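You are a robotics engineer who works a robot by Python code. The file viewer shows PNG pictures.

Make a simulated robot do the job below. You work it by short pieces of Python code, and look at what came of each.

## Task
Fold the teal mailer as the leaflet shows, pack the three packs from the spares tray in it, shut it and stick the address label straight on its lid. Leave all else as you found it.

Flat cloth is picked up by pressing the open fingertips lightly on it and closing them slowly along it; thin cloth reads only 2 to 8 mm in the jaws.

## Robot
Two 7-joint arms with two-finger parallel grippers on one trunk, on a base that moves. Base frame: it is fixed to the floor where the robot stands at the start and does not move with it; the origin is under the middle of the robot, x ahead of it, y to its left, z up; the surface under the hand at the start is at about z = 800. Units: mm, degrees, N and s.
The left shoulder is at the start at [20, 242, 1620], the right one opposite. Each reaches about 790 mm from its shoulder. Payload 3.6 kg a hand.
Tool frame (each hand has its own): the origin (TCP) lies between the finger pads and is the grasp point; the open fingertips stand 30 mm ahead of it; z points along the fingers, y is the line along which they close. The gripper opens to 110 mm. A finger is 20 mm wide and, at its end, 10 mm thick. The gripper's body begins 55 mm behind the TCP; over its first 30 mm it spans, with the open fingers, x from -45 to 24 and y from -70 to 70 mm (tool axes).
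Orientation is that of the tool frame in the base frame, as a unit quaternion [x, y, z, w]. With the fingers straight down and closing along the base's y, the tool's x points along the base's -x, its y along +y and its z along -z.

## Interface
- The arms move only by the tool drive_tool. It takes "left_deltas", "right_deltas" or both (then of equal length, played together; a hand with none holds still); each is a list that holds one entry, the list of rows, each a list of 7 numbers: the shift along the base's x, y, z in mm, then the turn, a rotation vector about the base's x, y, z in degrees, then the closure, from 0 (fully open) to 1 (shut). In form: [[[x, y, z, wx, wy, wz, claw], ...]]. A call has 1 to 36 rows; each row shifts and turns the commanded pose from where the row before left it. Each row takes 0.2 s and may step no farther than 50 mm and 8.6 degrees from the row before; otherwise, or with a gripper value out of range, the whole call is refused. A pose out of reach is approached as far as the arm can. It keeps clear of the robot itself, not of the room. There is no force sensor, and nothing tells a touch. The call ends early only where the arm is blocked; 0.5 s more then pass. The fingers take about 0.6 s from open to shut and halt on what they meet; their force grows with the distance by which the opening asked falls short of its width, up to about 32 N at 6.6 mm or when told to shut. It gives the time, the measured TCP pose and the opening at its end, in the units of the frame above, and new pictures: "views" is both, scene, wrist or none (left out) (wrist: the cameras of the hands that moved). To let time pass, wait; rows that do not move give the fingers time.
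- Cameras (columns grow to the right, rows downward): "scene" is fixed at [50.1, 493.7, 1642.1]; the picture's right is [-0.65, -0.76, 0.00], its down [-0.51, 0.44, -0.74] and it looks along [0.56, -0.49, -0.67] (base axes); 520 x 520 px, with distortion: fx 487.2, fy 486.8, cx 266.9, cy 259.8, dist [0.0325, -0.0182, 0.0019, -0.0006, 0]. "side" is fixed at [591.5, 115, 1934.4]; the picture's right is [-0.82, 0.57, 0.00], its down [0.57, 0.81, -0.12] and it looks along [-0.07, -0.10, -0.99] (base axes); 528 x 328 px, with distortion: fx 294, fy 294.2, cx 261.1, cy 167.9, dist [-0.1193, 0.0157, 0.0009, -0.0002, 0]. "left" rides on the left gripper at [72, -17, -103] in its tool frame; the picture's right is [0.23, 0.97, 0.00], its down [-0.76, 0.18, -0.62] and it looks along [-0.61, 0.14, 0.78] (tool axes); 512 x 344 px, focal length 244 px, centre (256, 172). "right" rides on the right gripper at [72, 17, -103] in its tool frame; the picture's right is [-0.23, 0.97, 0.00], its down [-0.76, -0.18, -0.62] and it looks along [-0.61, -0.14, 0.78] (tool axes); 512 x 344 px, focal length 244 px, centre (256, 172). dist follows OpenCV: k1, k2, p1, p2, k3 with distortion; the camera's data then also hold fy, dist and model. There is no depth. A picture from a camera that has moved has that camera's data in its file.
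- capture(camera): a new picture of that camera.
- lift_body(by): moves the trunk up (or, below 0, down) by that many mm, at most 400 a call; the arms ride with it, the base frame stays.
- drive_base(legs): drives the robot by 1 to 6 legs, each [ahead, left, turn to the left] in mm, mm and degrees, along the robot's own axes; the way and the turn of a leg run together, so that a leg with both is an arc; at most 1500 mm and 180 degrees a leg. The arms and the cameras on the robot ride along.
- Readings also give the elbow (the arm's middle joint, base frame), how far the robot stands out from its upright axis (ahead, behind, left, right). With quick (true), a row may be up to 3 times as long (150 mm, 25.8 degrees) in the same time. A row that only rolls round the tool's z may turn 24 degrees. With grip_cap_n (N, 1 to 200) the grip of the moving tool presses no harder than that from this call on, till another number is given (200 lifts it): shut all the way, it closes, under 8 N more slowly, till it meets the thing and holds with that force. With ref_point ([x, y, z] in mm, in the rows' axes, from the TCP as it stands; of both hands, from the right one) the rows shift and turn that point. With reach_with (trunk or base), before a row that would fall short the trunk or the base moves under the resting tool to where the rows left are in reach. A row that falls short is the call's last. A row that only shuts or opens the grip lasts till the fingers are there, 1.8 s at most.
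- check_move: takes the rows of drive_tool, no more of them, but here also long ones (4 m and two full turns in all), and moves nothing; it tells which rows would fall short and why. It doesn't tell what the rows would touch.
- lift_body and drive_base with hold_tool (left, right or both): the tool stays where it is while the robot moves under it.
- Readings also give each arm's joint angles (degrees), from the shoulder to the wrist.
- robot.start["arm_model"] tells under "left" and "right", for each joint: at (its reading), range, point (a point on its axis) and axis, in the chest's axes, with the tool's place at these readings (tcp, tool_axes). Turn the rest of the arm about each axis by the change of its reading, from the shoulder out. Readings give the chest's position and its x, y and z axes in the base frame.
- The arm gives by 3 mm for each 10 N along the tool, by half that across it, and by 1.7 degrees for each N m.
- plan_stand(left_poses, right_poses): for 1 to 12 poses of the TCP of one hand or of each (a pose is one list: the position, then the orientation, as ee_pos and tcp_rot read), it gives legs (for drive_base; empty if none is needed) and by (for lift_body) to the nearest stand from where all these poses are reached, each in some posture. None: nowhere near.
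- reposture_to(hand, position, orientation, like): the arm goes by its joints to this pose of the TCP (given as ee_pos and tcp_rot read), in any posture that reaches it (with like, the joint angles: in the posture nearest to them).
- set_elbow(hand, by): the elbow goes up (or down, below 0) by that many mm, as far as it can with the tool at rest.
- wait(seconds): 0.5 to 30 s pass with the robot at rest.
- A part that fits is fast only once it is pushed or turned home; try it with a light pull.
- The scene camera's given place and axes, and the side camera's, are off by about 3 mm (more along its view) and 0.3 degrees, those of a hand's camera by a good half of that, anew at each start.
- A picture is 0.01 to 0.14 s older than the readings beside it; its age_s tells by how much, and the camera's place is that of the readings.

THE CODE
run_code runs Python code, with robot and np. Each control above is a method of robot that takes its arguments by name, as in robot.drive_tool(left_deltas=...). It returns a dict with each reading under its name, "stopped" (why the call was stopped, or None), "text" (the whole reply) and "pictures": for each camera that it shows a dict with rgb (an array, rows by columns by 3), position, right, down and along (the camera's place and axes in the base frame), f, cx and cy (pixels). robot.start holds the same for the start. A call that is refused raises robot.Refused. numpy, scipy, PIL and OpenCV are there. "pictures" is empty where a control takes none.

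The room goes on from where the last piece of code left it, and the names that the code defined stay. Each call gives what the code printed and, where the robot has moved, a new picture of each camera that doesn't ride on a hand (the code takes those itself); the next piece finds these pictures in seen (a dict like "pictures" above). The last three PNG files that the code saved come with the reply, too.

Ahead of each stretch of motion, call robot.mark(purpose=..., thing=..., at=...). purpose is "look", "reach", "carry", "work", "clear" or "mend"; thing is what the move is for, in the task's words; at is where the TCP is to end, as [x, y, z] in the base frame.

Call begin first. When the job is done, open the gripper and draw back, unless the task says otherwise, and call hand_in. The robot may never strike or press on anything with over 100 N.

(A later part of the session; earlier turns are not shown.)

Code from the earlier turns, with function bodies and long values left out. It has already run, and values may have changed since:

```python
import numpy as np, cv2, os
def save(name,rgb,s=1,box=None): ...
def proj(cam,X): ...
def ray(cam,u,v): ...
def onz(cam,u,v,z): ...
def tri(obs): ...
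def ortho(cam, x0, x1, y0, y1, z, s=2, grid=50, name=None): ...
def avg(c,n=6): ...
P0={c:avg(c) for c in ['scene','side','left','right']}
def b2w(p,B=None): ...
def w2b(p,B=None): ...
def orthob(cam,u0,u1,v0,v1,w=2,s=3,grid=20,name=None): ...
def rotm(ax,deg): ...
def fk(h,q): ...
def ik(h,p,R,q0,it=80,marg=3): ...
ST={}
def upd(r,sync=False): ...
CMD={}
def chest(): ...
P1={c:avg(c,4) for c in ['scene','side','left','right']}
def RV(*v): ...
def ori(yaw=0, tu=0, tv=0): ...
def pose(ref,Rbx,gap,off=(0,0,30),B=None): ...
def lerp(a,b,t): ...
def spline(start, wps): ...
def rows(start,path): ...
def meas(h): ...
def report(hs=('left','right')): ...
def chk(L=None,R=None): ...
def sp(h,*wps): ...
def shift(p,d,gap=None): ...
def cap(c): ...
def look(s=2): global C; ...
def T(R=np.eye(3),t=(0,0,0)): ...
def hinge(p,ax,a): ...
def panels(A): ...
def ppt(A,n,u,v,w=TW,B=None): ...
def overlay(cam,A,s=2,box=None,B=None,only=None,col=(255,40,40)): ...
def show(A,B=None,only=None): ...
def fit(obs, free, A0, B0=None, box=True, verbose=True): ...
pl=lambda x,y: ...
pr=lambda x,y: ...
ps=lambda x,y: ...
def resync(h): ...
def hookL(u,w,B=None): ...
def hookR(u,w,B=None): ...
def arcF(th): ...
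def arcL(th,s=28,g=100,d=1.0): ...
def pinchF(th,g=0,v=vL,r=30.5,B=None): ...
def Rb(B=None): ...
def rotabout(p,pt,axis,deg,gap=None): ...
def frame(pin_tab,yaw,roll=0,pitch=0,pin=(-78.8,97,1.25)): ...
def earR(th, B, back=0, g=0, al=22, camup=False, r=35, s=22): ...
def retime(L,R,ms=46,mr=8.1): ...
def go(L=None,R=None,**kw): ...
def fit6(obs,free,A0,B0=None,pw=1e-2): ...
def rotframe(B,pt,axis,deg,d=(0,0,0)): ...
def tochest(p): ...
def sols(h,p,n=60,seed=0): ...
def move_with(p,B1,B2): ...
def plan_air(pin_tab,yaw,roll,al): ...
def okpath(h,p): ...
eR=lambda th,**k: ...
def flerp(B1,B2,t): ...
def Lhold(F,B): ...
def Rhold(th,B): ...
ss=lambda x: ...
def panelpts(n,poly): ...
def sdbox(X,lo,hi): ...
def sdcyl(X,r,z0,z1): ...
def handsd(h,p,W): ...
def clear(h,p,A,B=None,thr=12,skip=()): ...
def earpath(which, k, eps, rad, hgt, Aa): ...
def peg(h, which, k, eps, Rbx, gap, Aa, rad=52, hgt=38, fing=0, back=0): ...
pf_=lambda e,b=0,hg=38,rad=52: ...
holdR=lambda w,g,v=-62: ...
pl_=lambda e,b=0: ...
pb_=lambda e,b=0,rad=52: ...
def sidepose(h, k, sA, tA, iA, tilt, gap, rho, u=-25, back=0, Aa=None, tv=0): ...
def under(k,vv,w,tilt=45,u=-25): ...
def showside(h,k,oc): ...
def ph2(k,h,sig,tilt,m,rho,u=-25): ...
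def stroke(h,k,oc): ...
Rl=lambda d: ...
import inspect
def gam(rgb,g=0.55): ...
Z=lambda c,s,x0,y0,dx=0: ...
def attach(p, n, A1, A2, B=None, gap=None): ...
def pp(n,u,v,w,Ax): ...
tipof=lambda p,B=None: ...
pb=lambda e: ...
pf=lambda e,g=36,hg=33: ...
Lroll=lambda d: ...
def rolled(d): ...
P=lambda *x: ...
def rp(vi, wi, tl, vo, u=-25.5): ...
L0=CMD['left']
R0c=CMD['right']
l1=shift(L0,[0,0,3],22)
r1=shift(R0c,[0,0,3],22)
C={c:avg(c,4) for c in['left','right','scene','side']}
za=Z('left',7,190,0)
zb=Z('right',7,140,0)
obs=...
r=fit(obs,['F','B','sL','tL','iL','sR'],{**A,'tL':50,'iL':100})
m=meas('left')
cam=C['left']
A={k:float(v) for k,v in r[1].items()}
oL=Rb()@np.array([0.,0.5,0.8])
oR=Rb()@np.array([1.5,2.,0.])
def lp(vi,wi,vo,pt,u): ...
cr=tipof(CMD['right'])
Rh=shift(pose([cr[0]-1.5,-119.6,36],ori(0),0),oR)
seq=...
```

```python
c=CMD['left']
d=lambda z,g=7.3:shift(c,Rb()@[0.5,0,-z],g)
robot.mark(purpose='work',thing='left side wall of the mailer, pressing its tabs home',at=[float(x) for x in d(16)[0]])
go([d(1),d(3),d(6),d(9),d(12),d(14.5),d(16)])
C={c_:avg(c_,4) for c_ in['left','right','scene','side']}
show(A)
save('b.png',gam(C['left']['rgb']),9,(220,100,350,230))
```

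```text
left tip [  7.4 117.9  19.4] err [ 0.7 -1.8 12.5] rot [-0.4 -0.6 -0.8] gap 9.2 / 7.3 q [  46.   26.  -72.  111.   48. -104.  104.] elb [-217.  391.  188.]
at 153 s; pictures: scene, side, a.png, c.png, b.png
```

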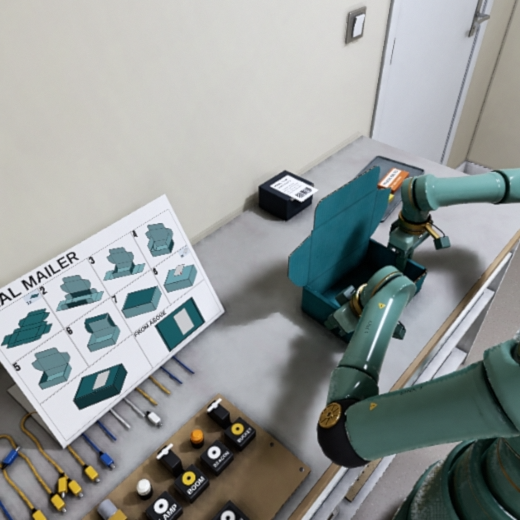

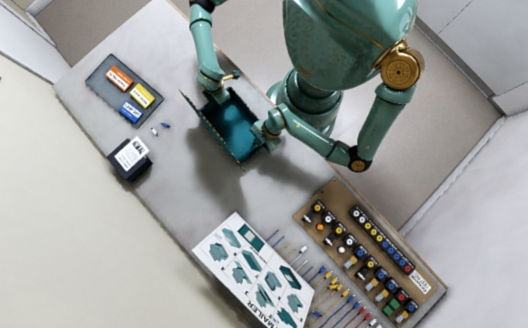

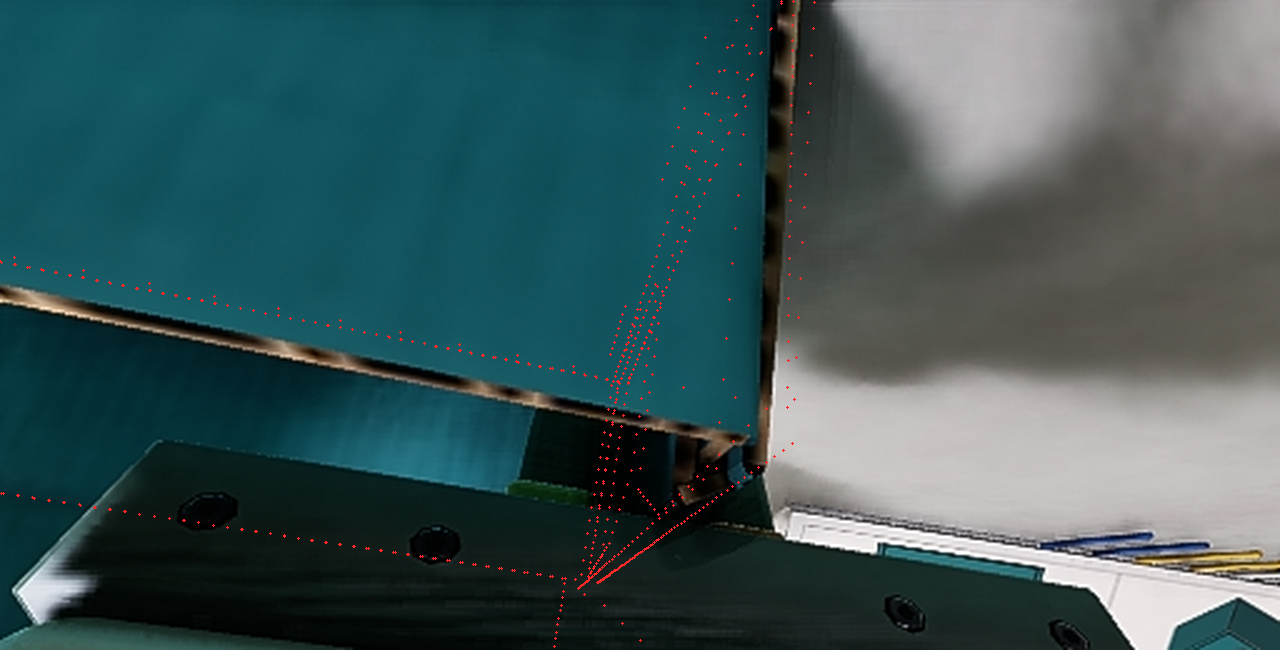

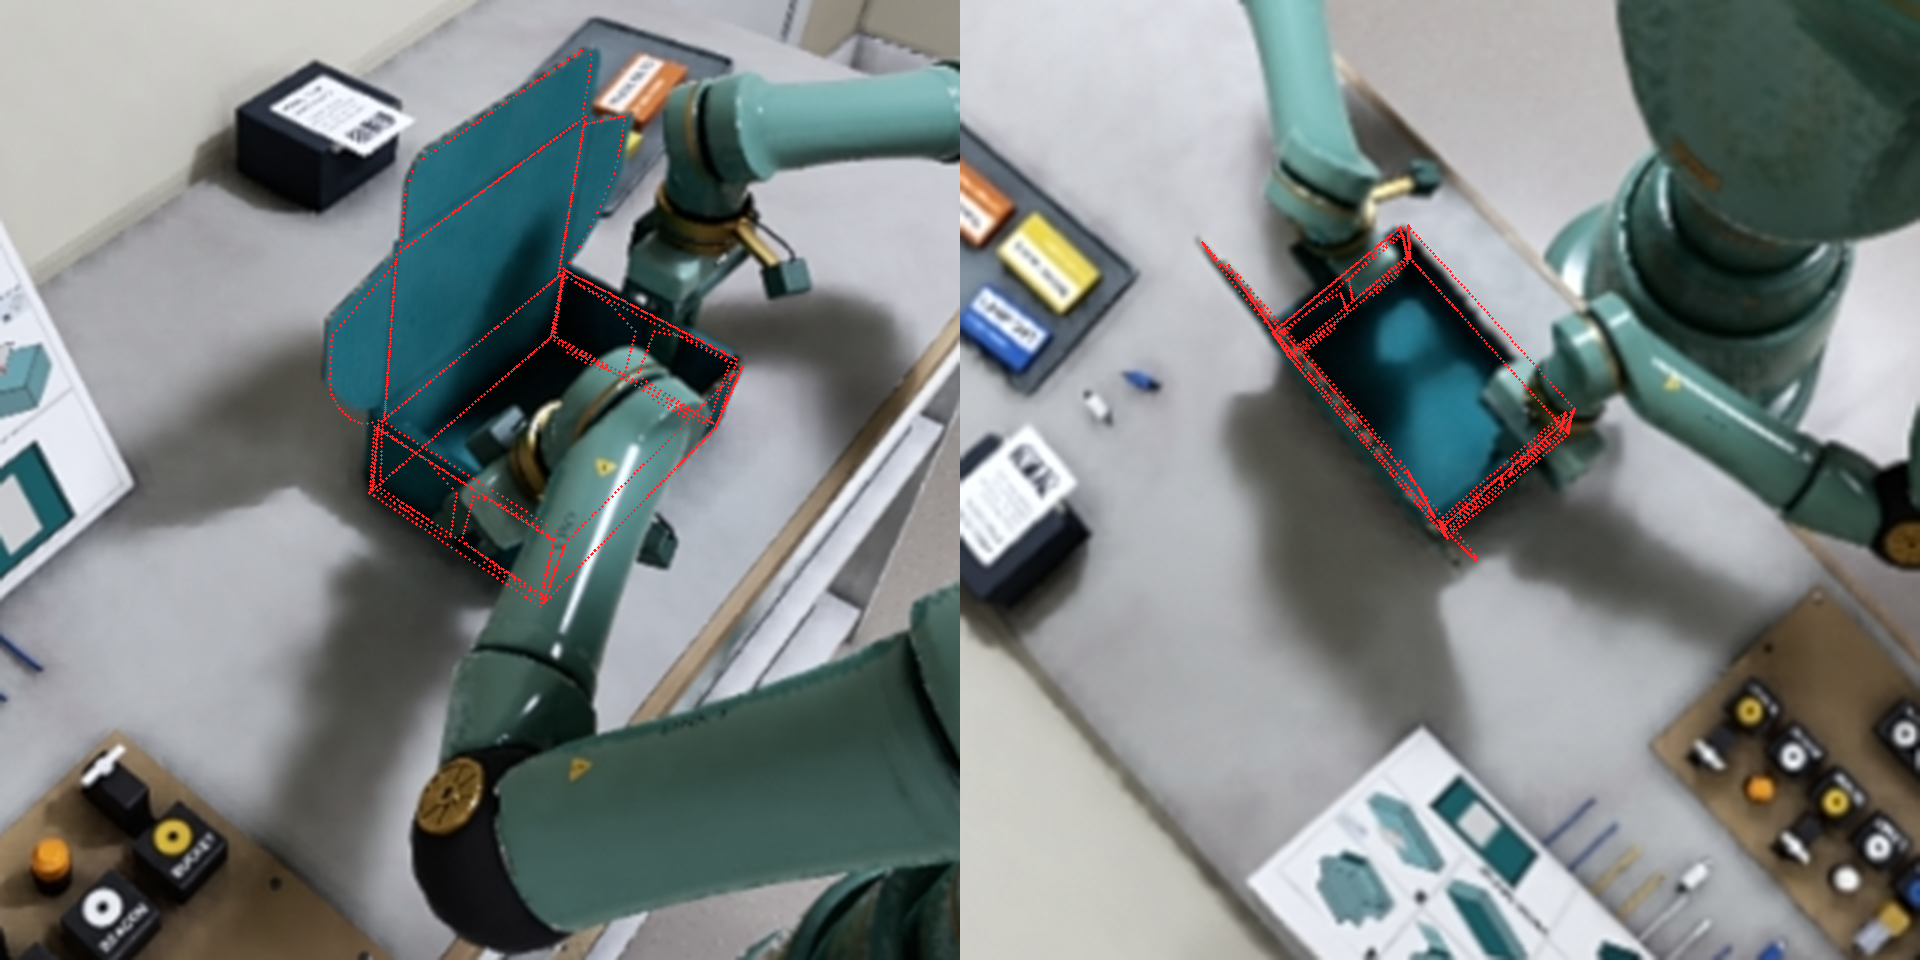

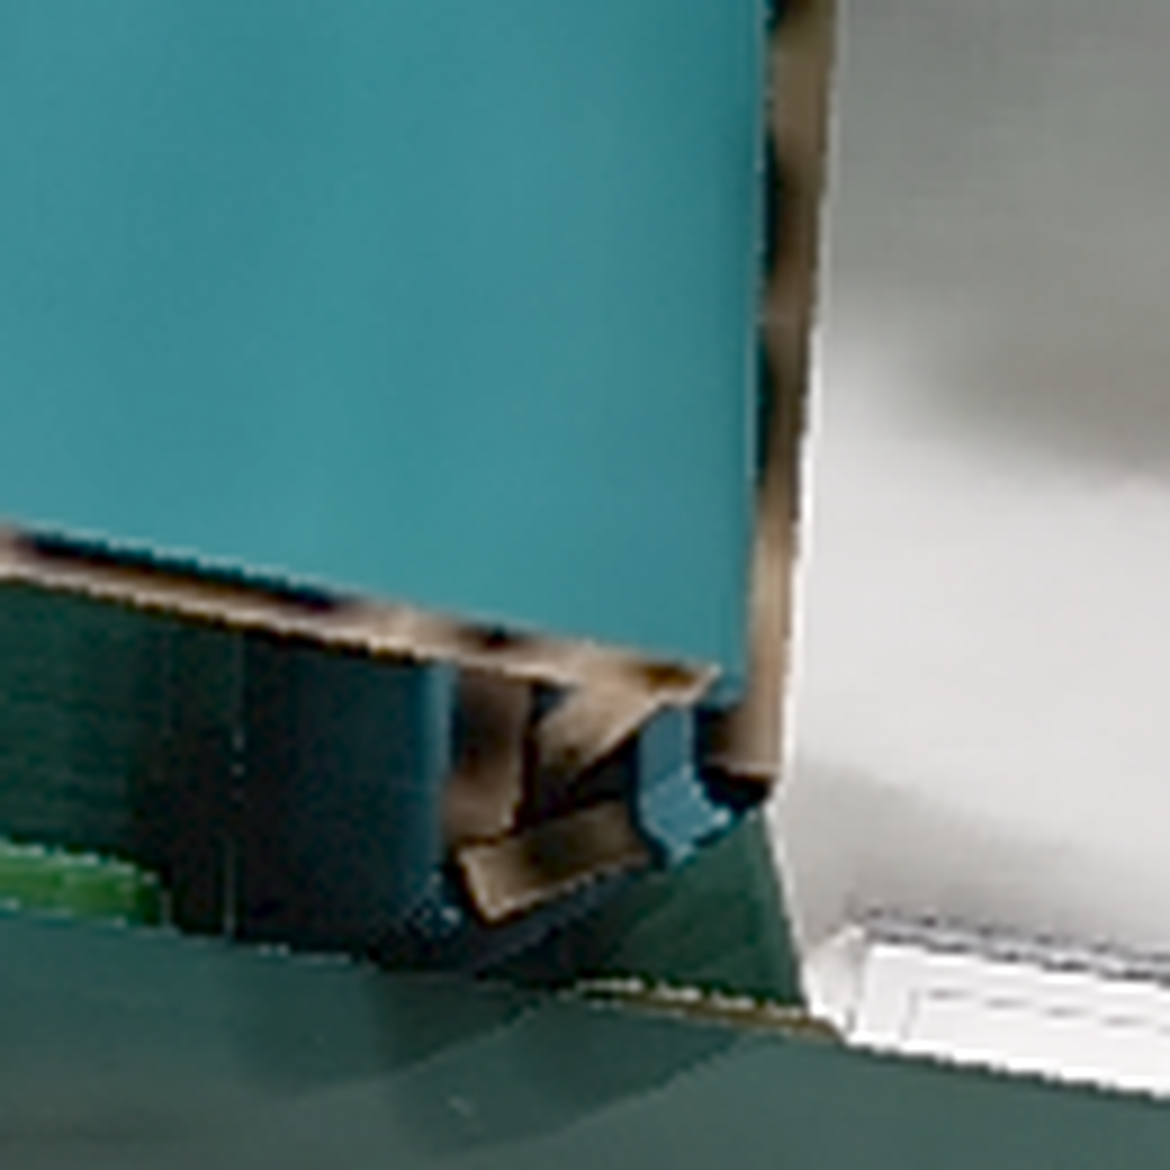

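```python
robot.mark(purpose='mend',thing='left side wall of the mailer, pressing its tabs home',at=[float(x) for x in d(13)[0]])
go([d(8,7.3),d(3,7.3),d(2.5,0),d(2.5,0)])
C={c_:avg(c_,3) for c_ in['left','right','scene','side']}
save('a.png',gam(C['left']['rgb']),9,(220,100,350,230))
go([d(5,0),d(7,6.5),d(10,6.5),d(13,6.5),d(14,6.5)])
C={c_:avg(c_,3) for c_ in['left','right','scene','side']}
save('b.png',gam(C['left']['rgb']),9,(220,100,350,230))
```

```text
left tip [  6.3 118.7  18.9] err [-0.2 -1.  -1.4] rot [-0.3 -0.2 -0.8] gap 9.1 / 0.0 q [  46.   26.  -72.  111.   48. -105.  104.] elb [-217.  391.  188.]
left tip [  6.3 118.6  18.9] err [-0.2 -1.  10.1] rot [-0.4 -0.2 -0.8] gap 9.1 / 6.5 q [  46.   26.  -71.  111.   48. -104.  103.] elb [-219.  390.  186.]
at 160 s; pictures: scene, side, a.png, b.png
```

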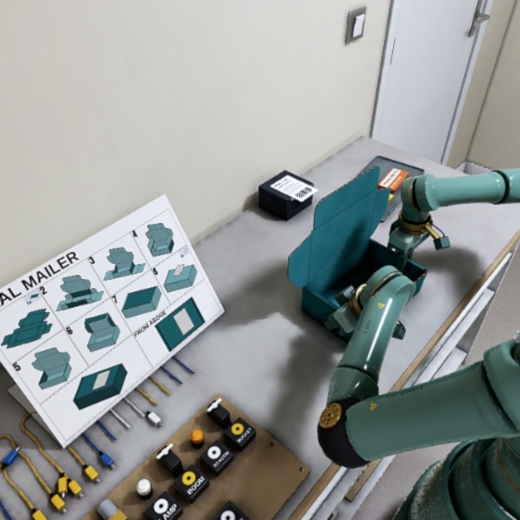

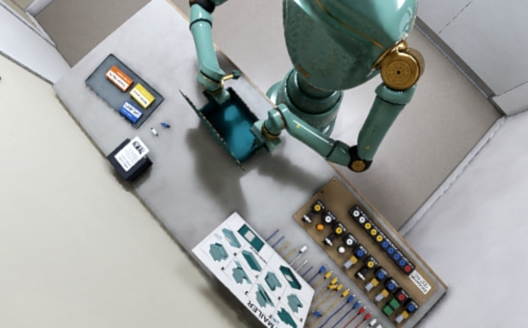

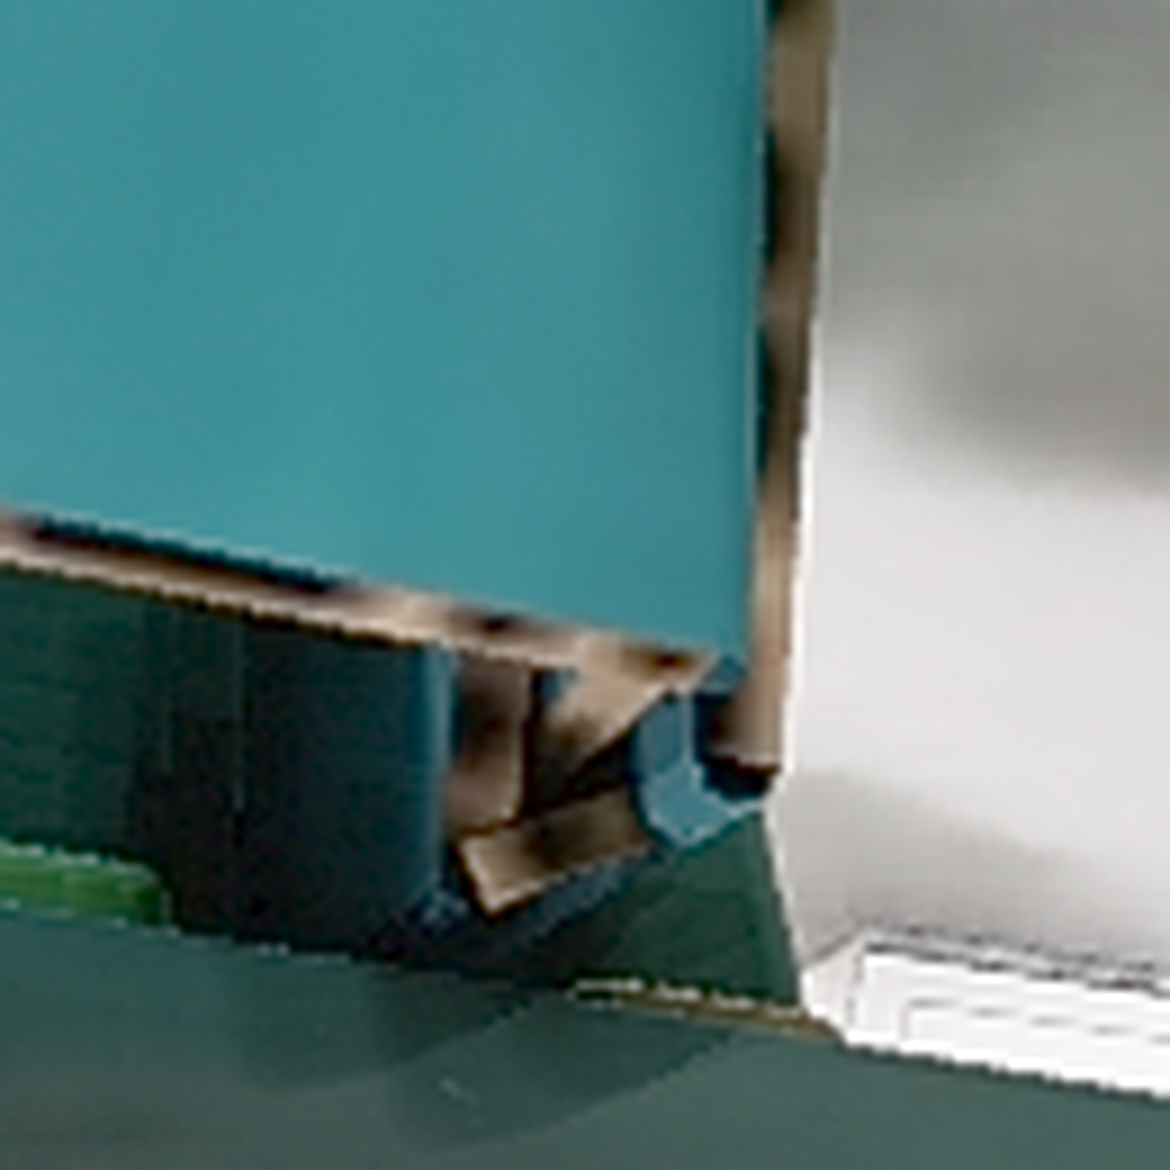

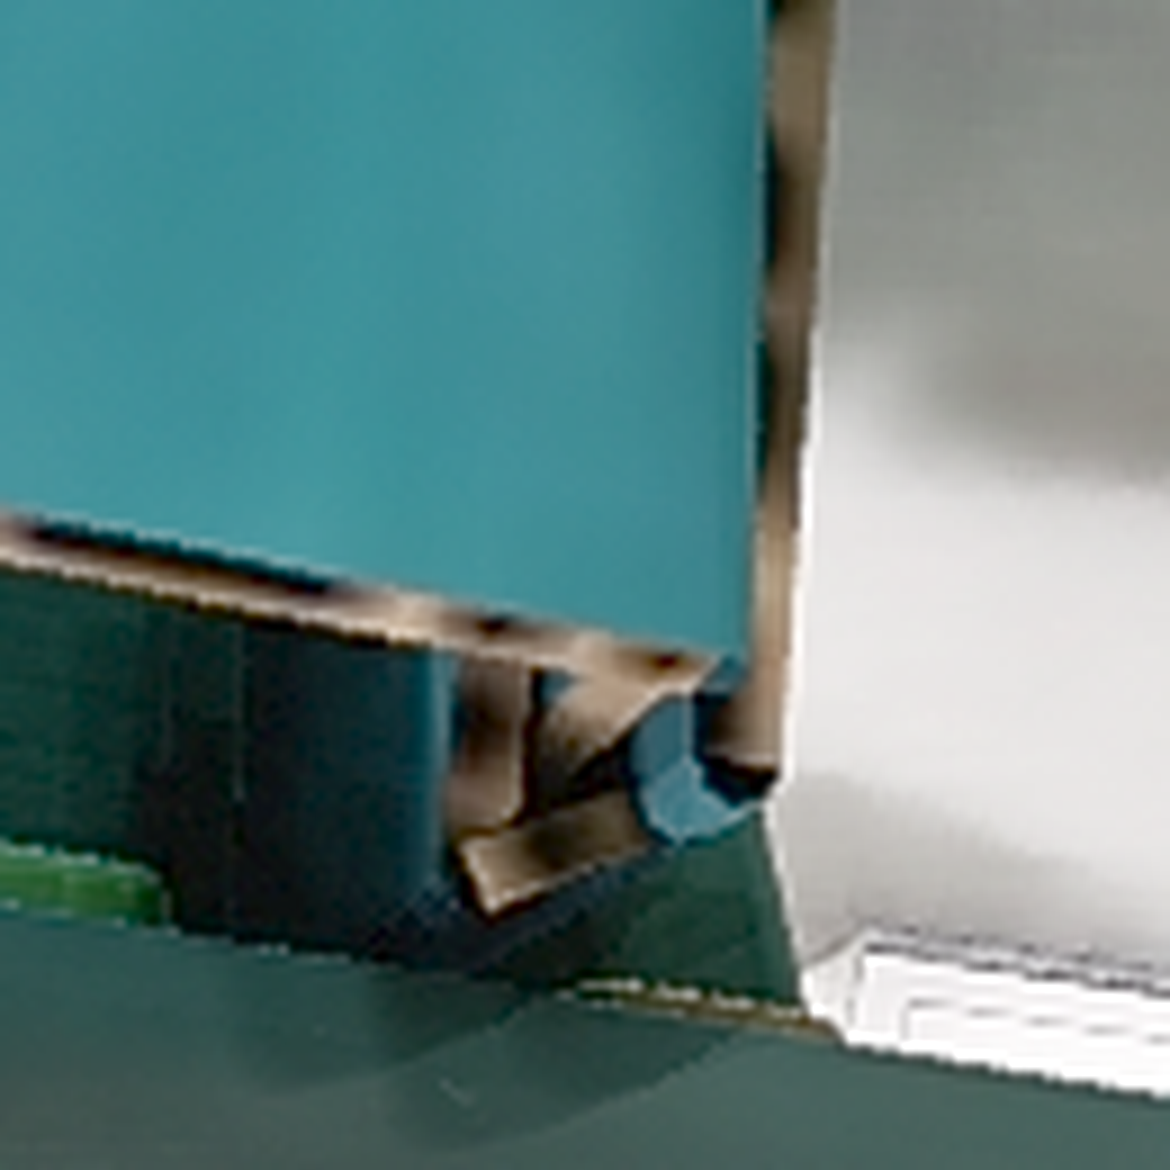

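```python
go([d(8,6.5),d(8,9.8),d(8,9.8),d(10,9.8),d(12.5,9.8)])
C={c_:avg(c_,3) for c_ in['left','right','scene','side']}
save('b.png',gam(C['left']['rgb']),9,(220,100,350,230))
```

```text
left tip [  5.8 119.2  15.3] err [-0.4 -0.6  5.2] rot [-0.4  0.6 -0.4] gap 10.3 / 9.8 q [  46.   26.  -71.  110.   48. -105.  104.] elb [-218.  388.  187.]
at 161 s; pictures: scene, side, b.png
```

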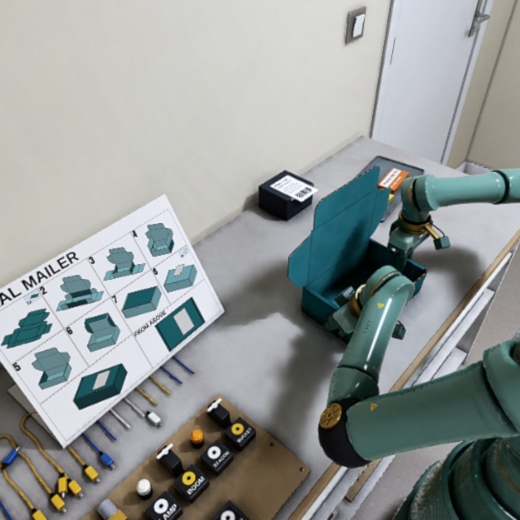

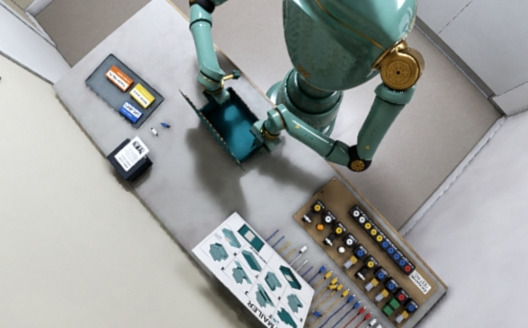

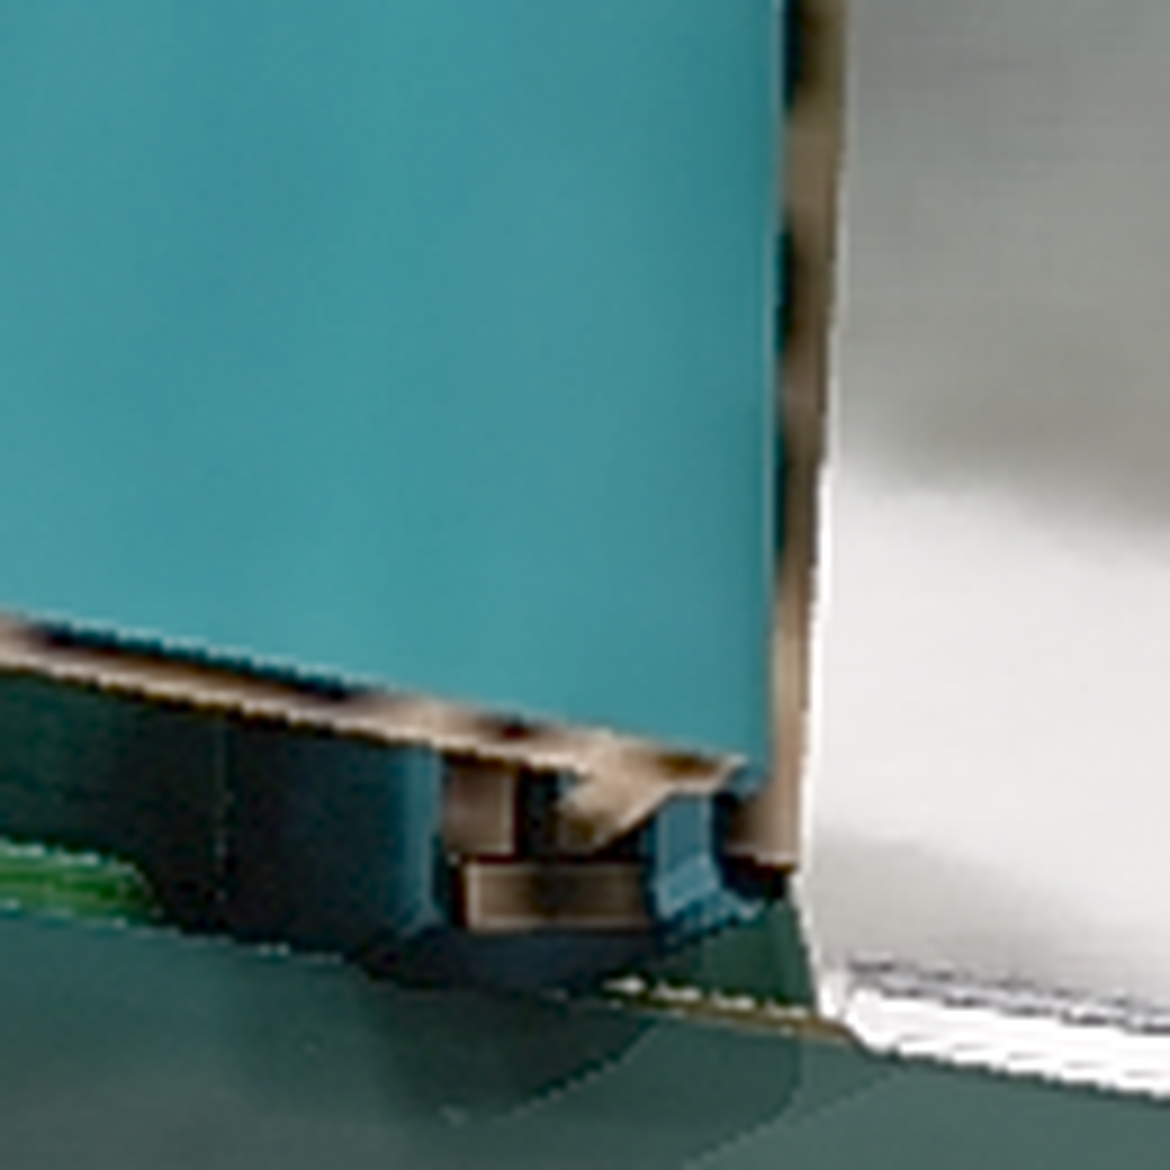

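```python
robot.mark(purpose='work',thing='left side wall of the mailer, pressing its tabs home',at=[float(x) for x in d(17)[0]])
go([d(15,9.8),d(17.5,9.8),d(18,9.8)])
C={c_:avg(c_,3) for c_ in['left','right','scene','side']}
save('b.png',gam(C['left']['rgb']),9,(220,100,350,230))
```

```text
left tip [  4.8 117.7  13.7] err [-1.3 -2.   9.2] rot [-0.5  0.8 -0.4] gap 10.3 / 9.8 q [  46.   26.  -71.  110.   48. -104.  103.] elb [-216.  389.  187.]
at 162 s; pictures: scene, side, b.png
```

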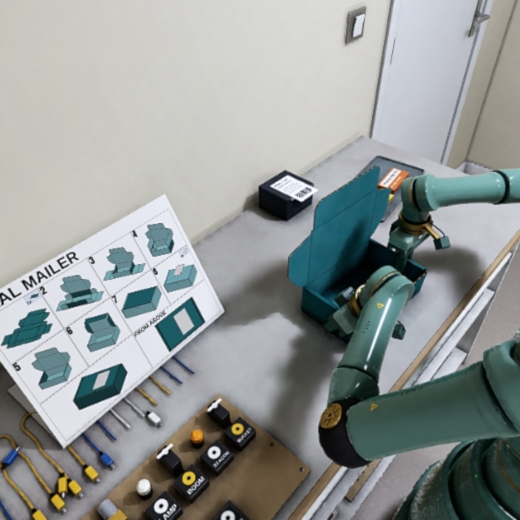

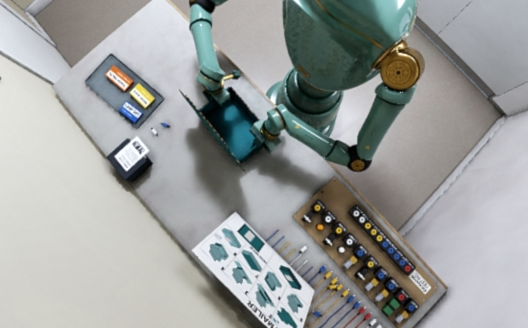

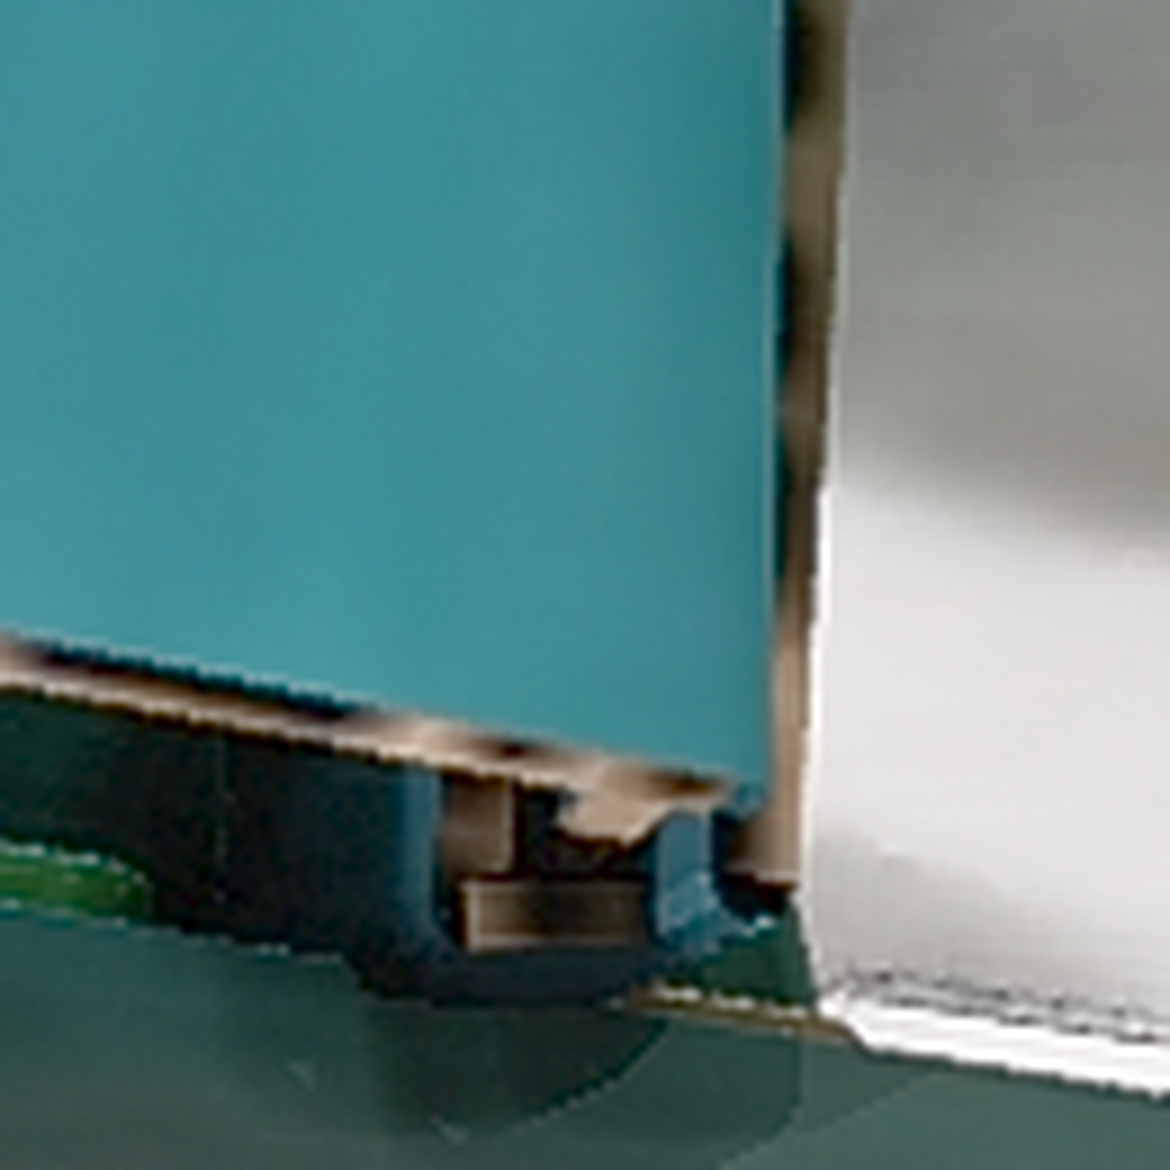

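```python
robot.mark(purpose='clear',thing='left side wall of the mailer',at=[float(x) for x in d(0)[0]])
go([d(12,9.8),d(7,9.8),d(3,13),d(0,18),d(-2,18)])
C={c_:avg(c_,3) for c_ in['left','right','scene','side']}
show(A)
save('b.png',gam(C['left']['rgb']),9,(220,100,350,230))
```

```text
left tip [  7.1 120.4  24. ] err [ 0.7  0.5 -0.8] rot [-0.3 -0.1  0. ] gap 18.1 / 18.0 q [  47.   26.  -71.  112.   50. -107.  105.] elb [-215.  389.  189.]
at 163 s; pictures: scene, side, a.png, c.png, b.png
```

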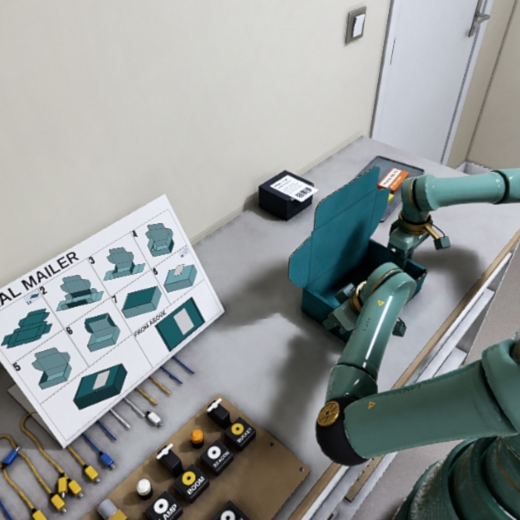

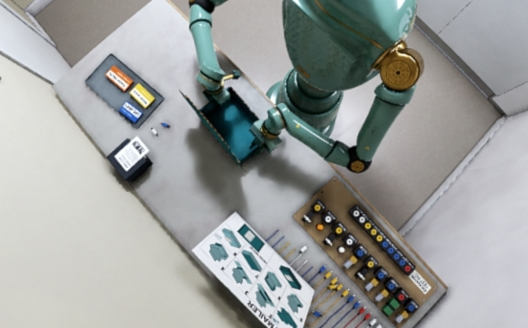

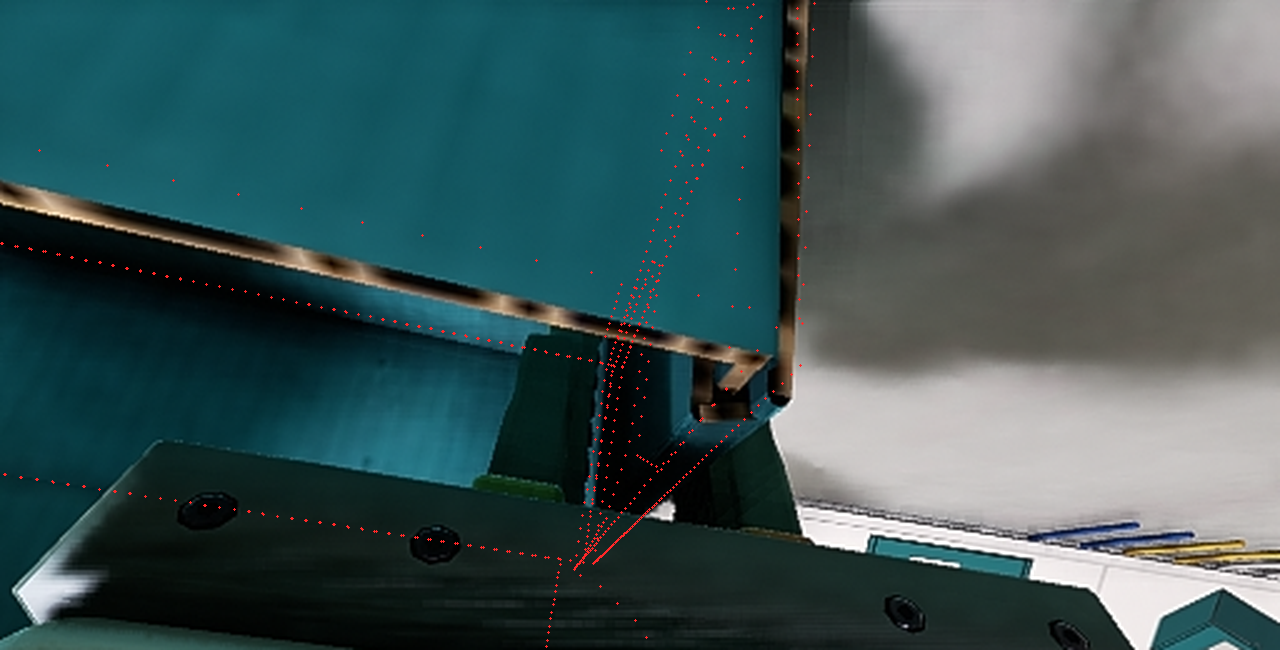

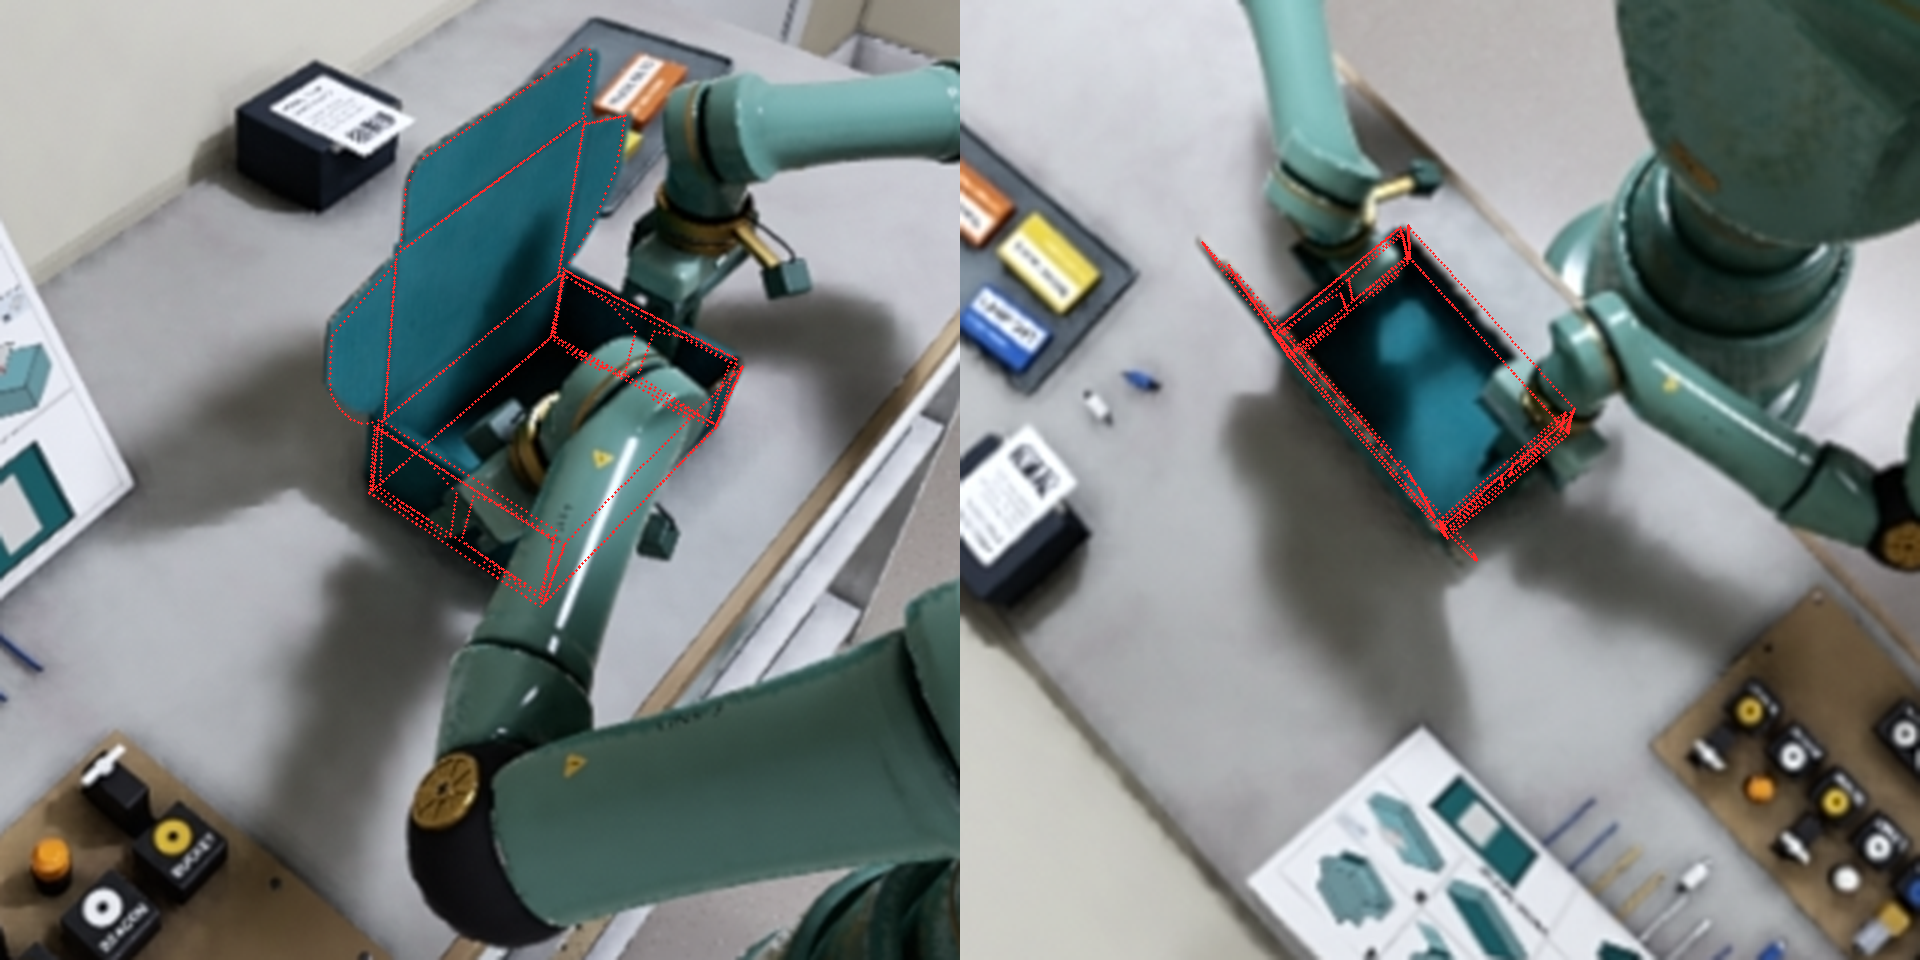

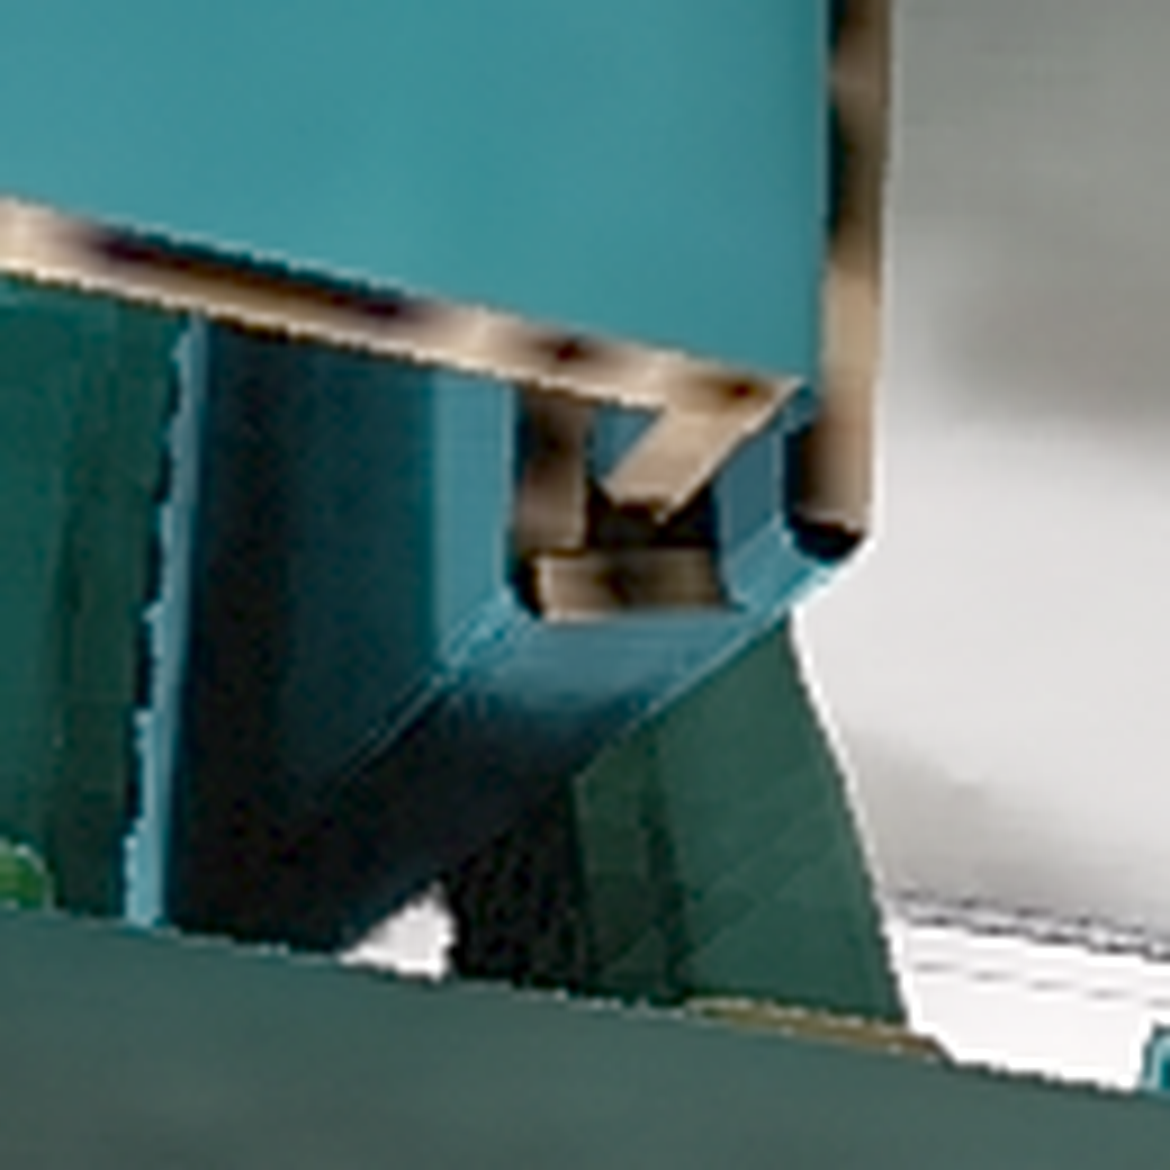

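```python
A.update(sL=90,tL=82,iL=98)
print(type(P0),P0.keys() if hasattr(P0,'keys') else '',P1.keys())
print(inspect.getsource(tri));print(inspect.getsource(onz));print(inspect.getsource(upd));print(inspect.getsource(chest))
save('a.png',gam(P0['scene']['rgb'],.8),12,(330,145,440,235))
C={c_:avg(c_,8) for c_ in['scene','side']}|{k:C[k] for k in('left','right')}
save('b.png',gam(C['side']['rgb'],.8),12,(78,48,180,140))
print(ST['text'] if 'text' in ST else ST.keys())
```

```text
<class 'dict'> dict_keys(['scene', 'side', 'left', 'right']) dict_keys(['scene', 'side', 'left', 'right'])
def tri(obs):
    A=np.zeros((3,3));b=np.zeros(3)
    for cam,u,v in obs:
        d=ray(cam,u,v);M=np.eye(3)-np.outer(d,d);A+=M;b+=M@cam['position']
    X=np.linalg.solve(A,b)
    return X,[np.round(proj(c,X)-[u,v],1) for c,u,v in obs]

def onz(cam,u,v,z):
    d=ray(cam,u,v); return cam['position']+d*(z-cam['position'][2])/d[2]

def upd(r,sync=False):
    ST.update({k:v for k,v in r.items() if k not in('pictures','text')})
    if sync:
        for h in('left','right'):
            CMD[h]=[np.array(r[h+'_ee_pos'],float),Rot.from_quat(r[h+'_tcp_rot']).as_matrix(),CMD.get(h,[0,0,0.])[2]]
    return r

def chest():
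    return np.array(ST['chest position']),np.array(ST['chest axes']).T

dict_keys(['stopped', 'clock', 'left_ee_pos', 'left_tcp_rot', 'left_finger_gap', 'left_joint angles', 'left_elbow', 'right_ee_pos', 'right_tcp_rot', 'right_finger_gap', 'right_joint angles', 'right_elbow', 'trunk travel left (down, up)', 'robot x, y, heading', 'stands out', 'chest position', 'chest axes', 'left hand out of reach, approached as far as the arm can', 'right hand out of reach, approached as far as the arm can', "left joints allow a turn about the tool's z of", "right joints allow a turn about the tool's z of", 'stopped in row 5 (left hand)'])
at 163 s; pictures: a.png, b.png
```

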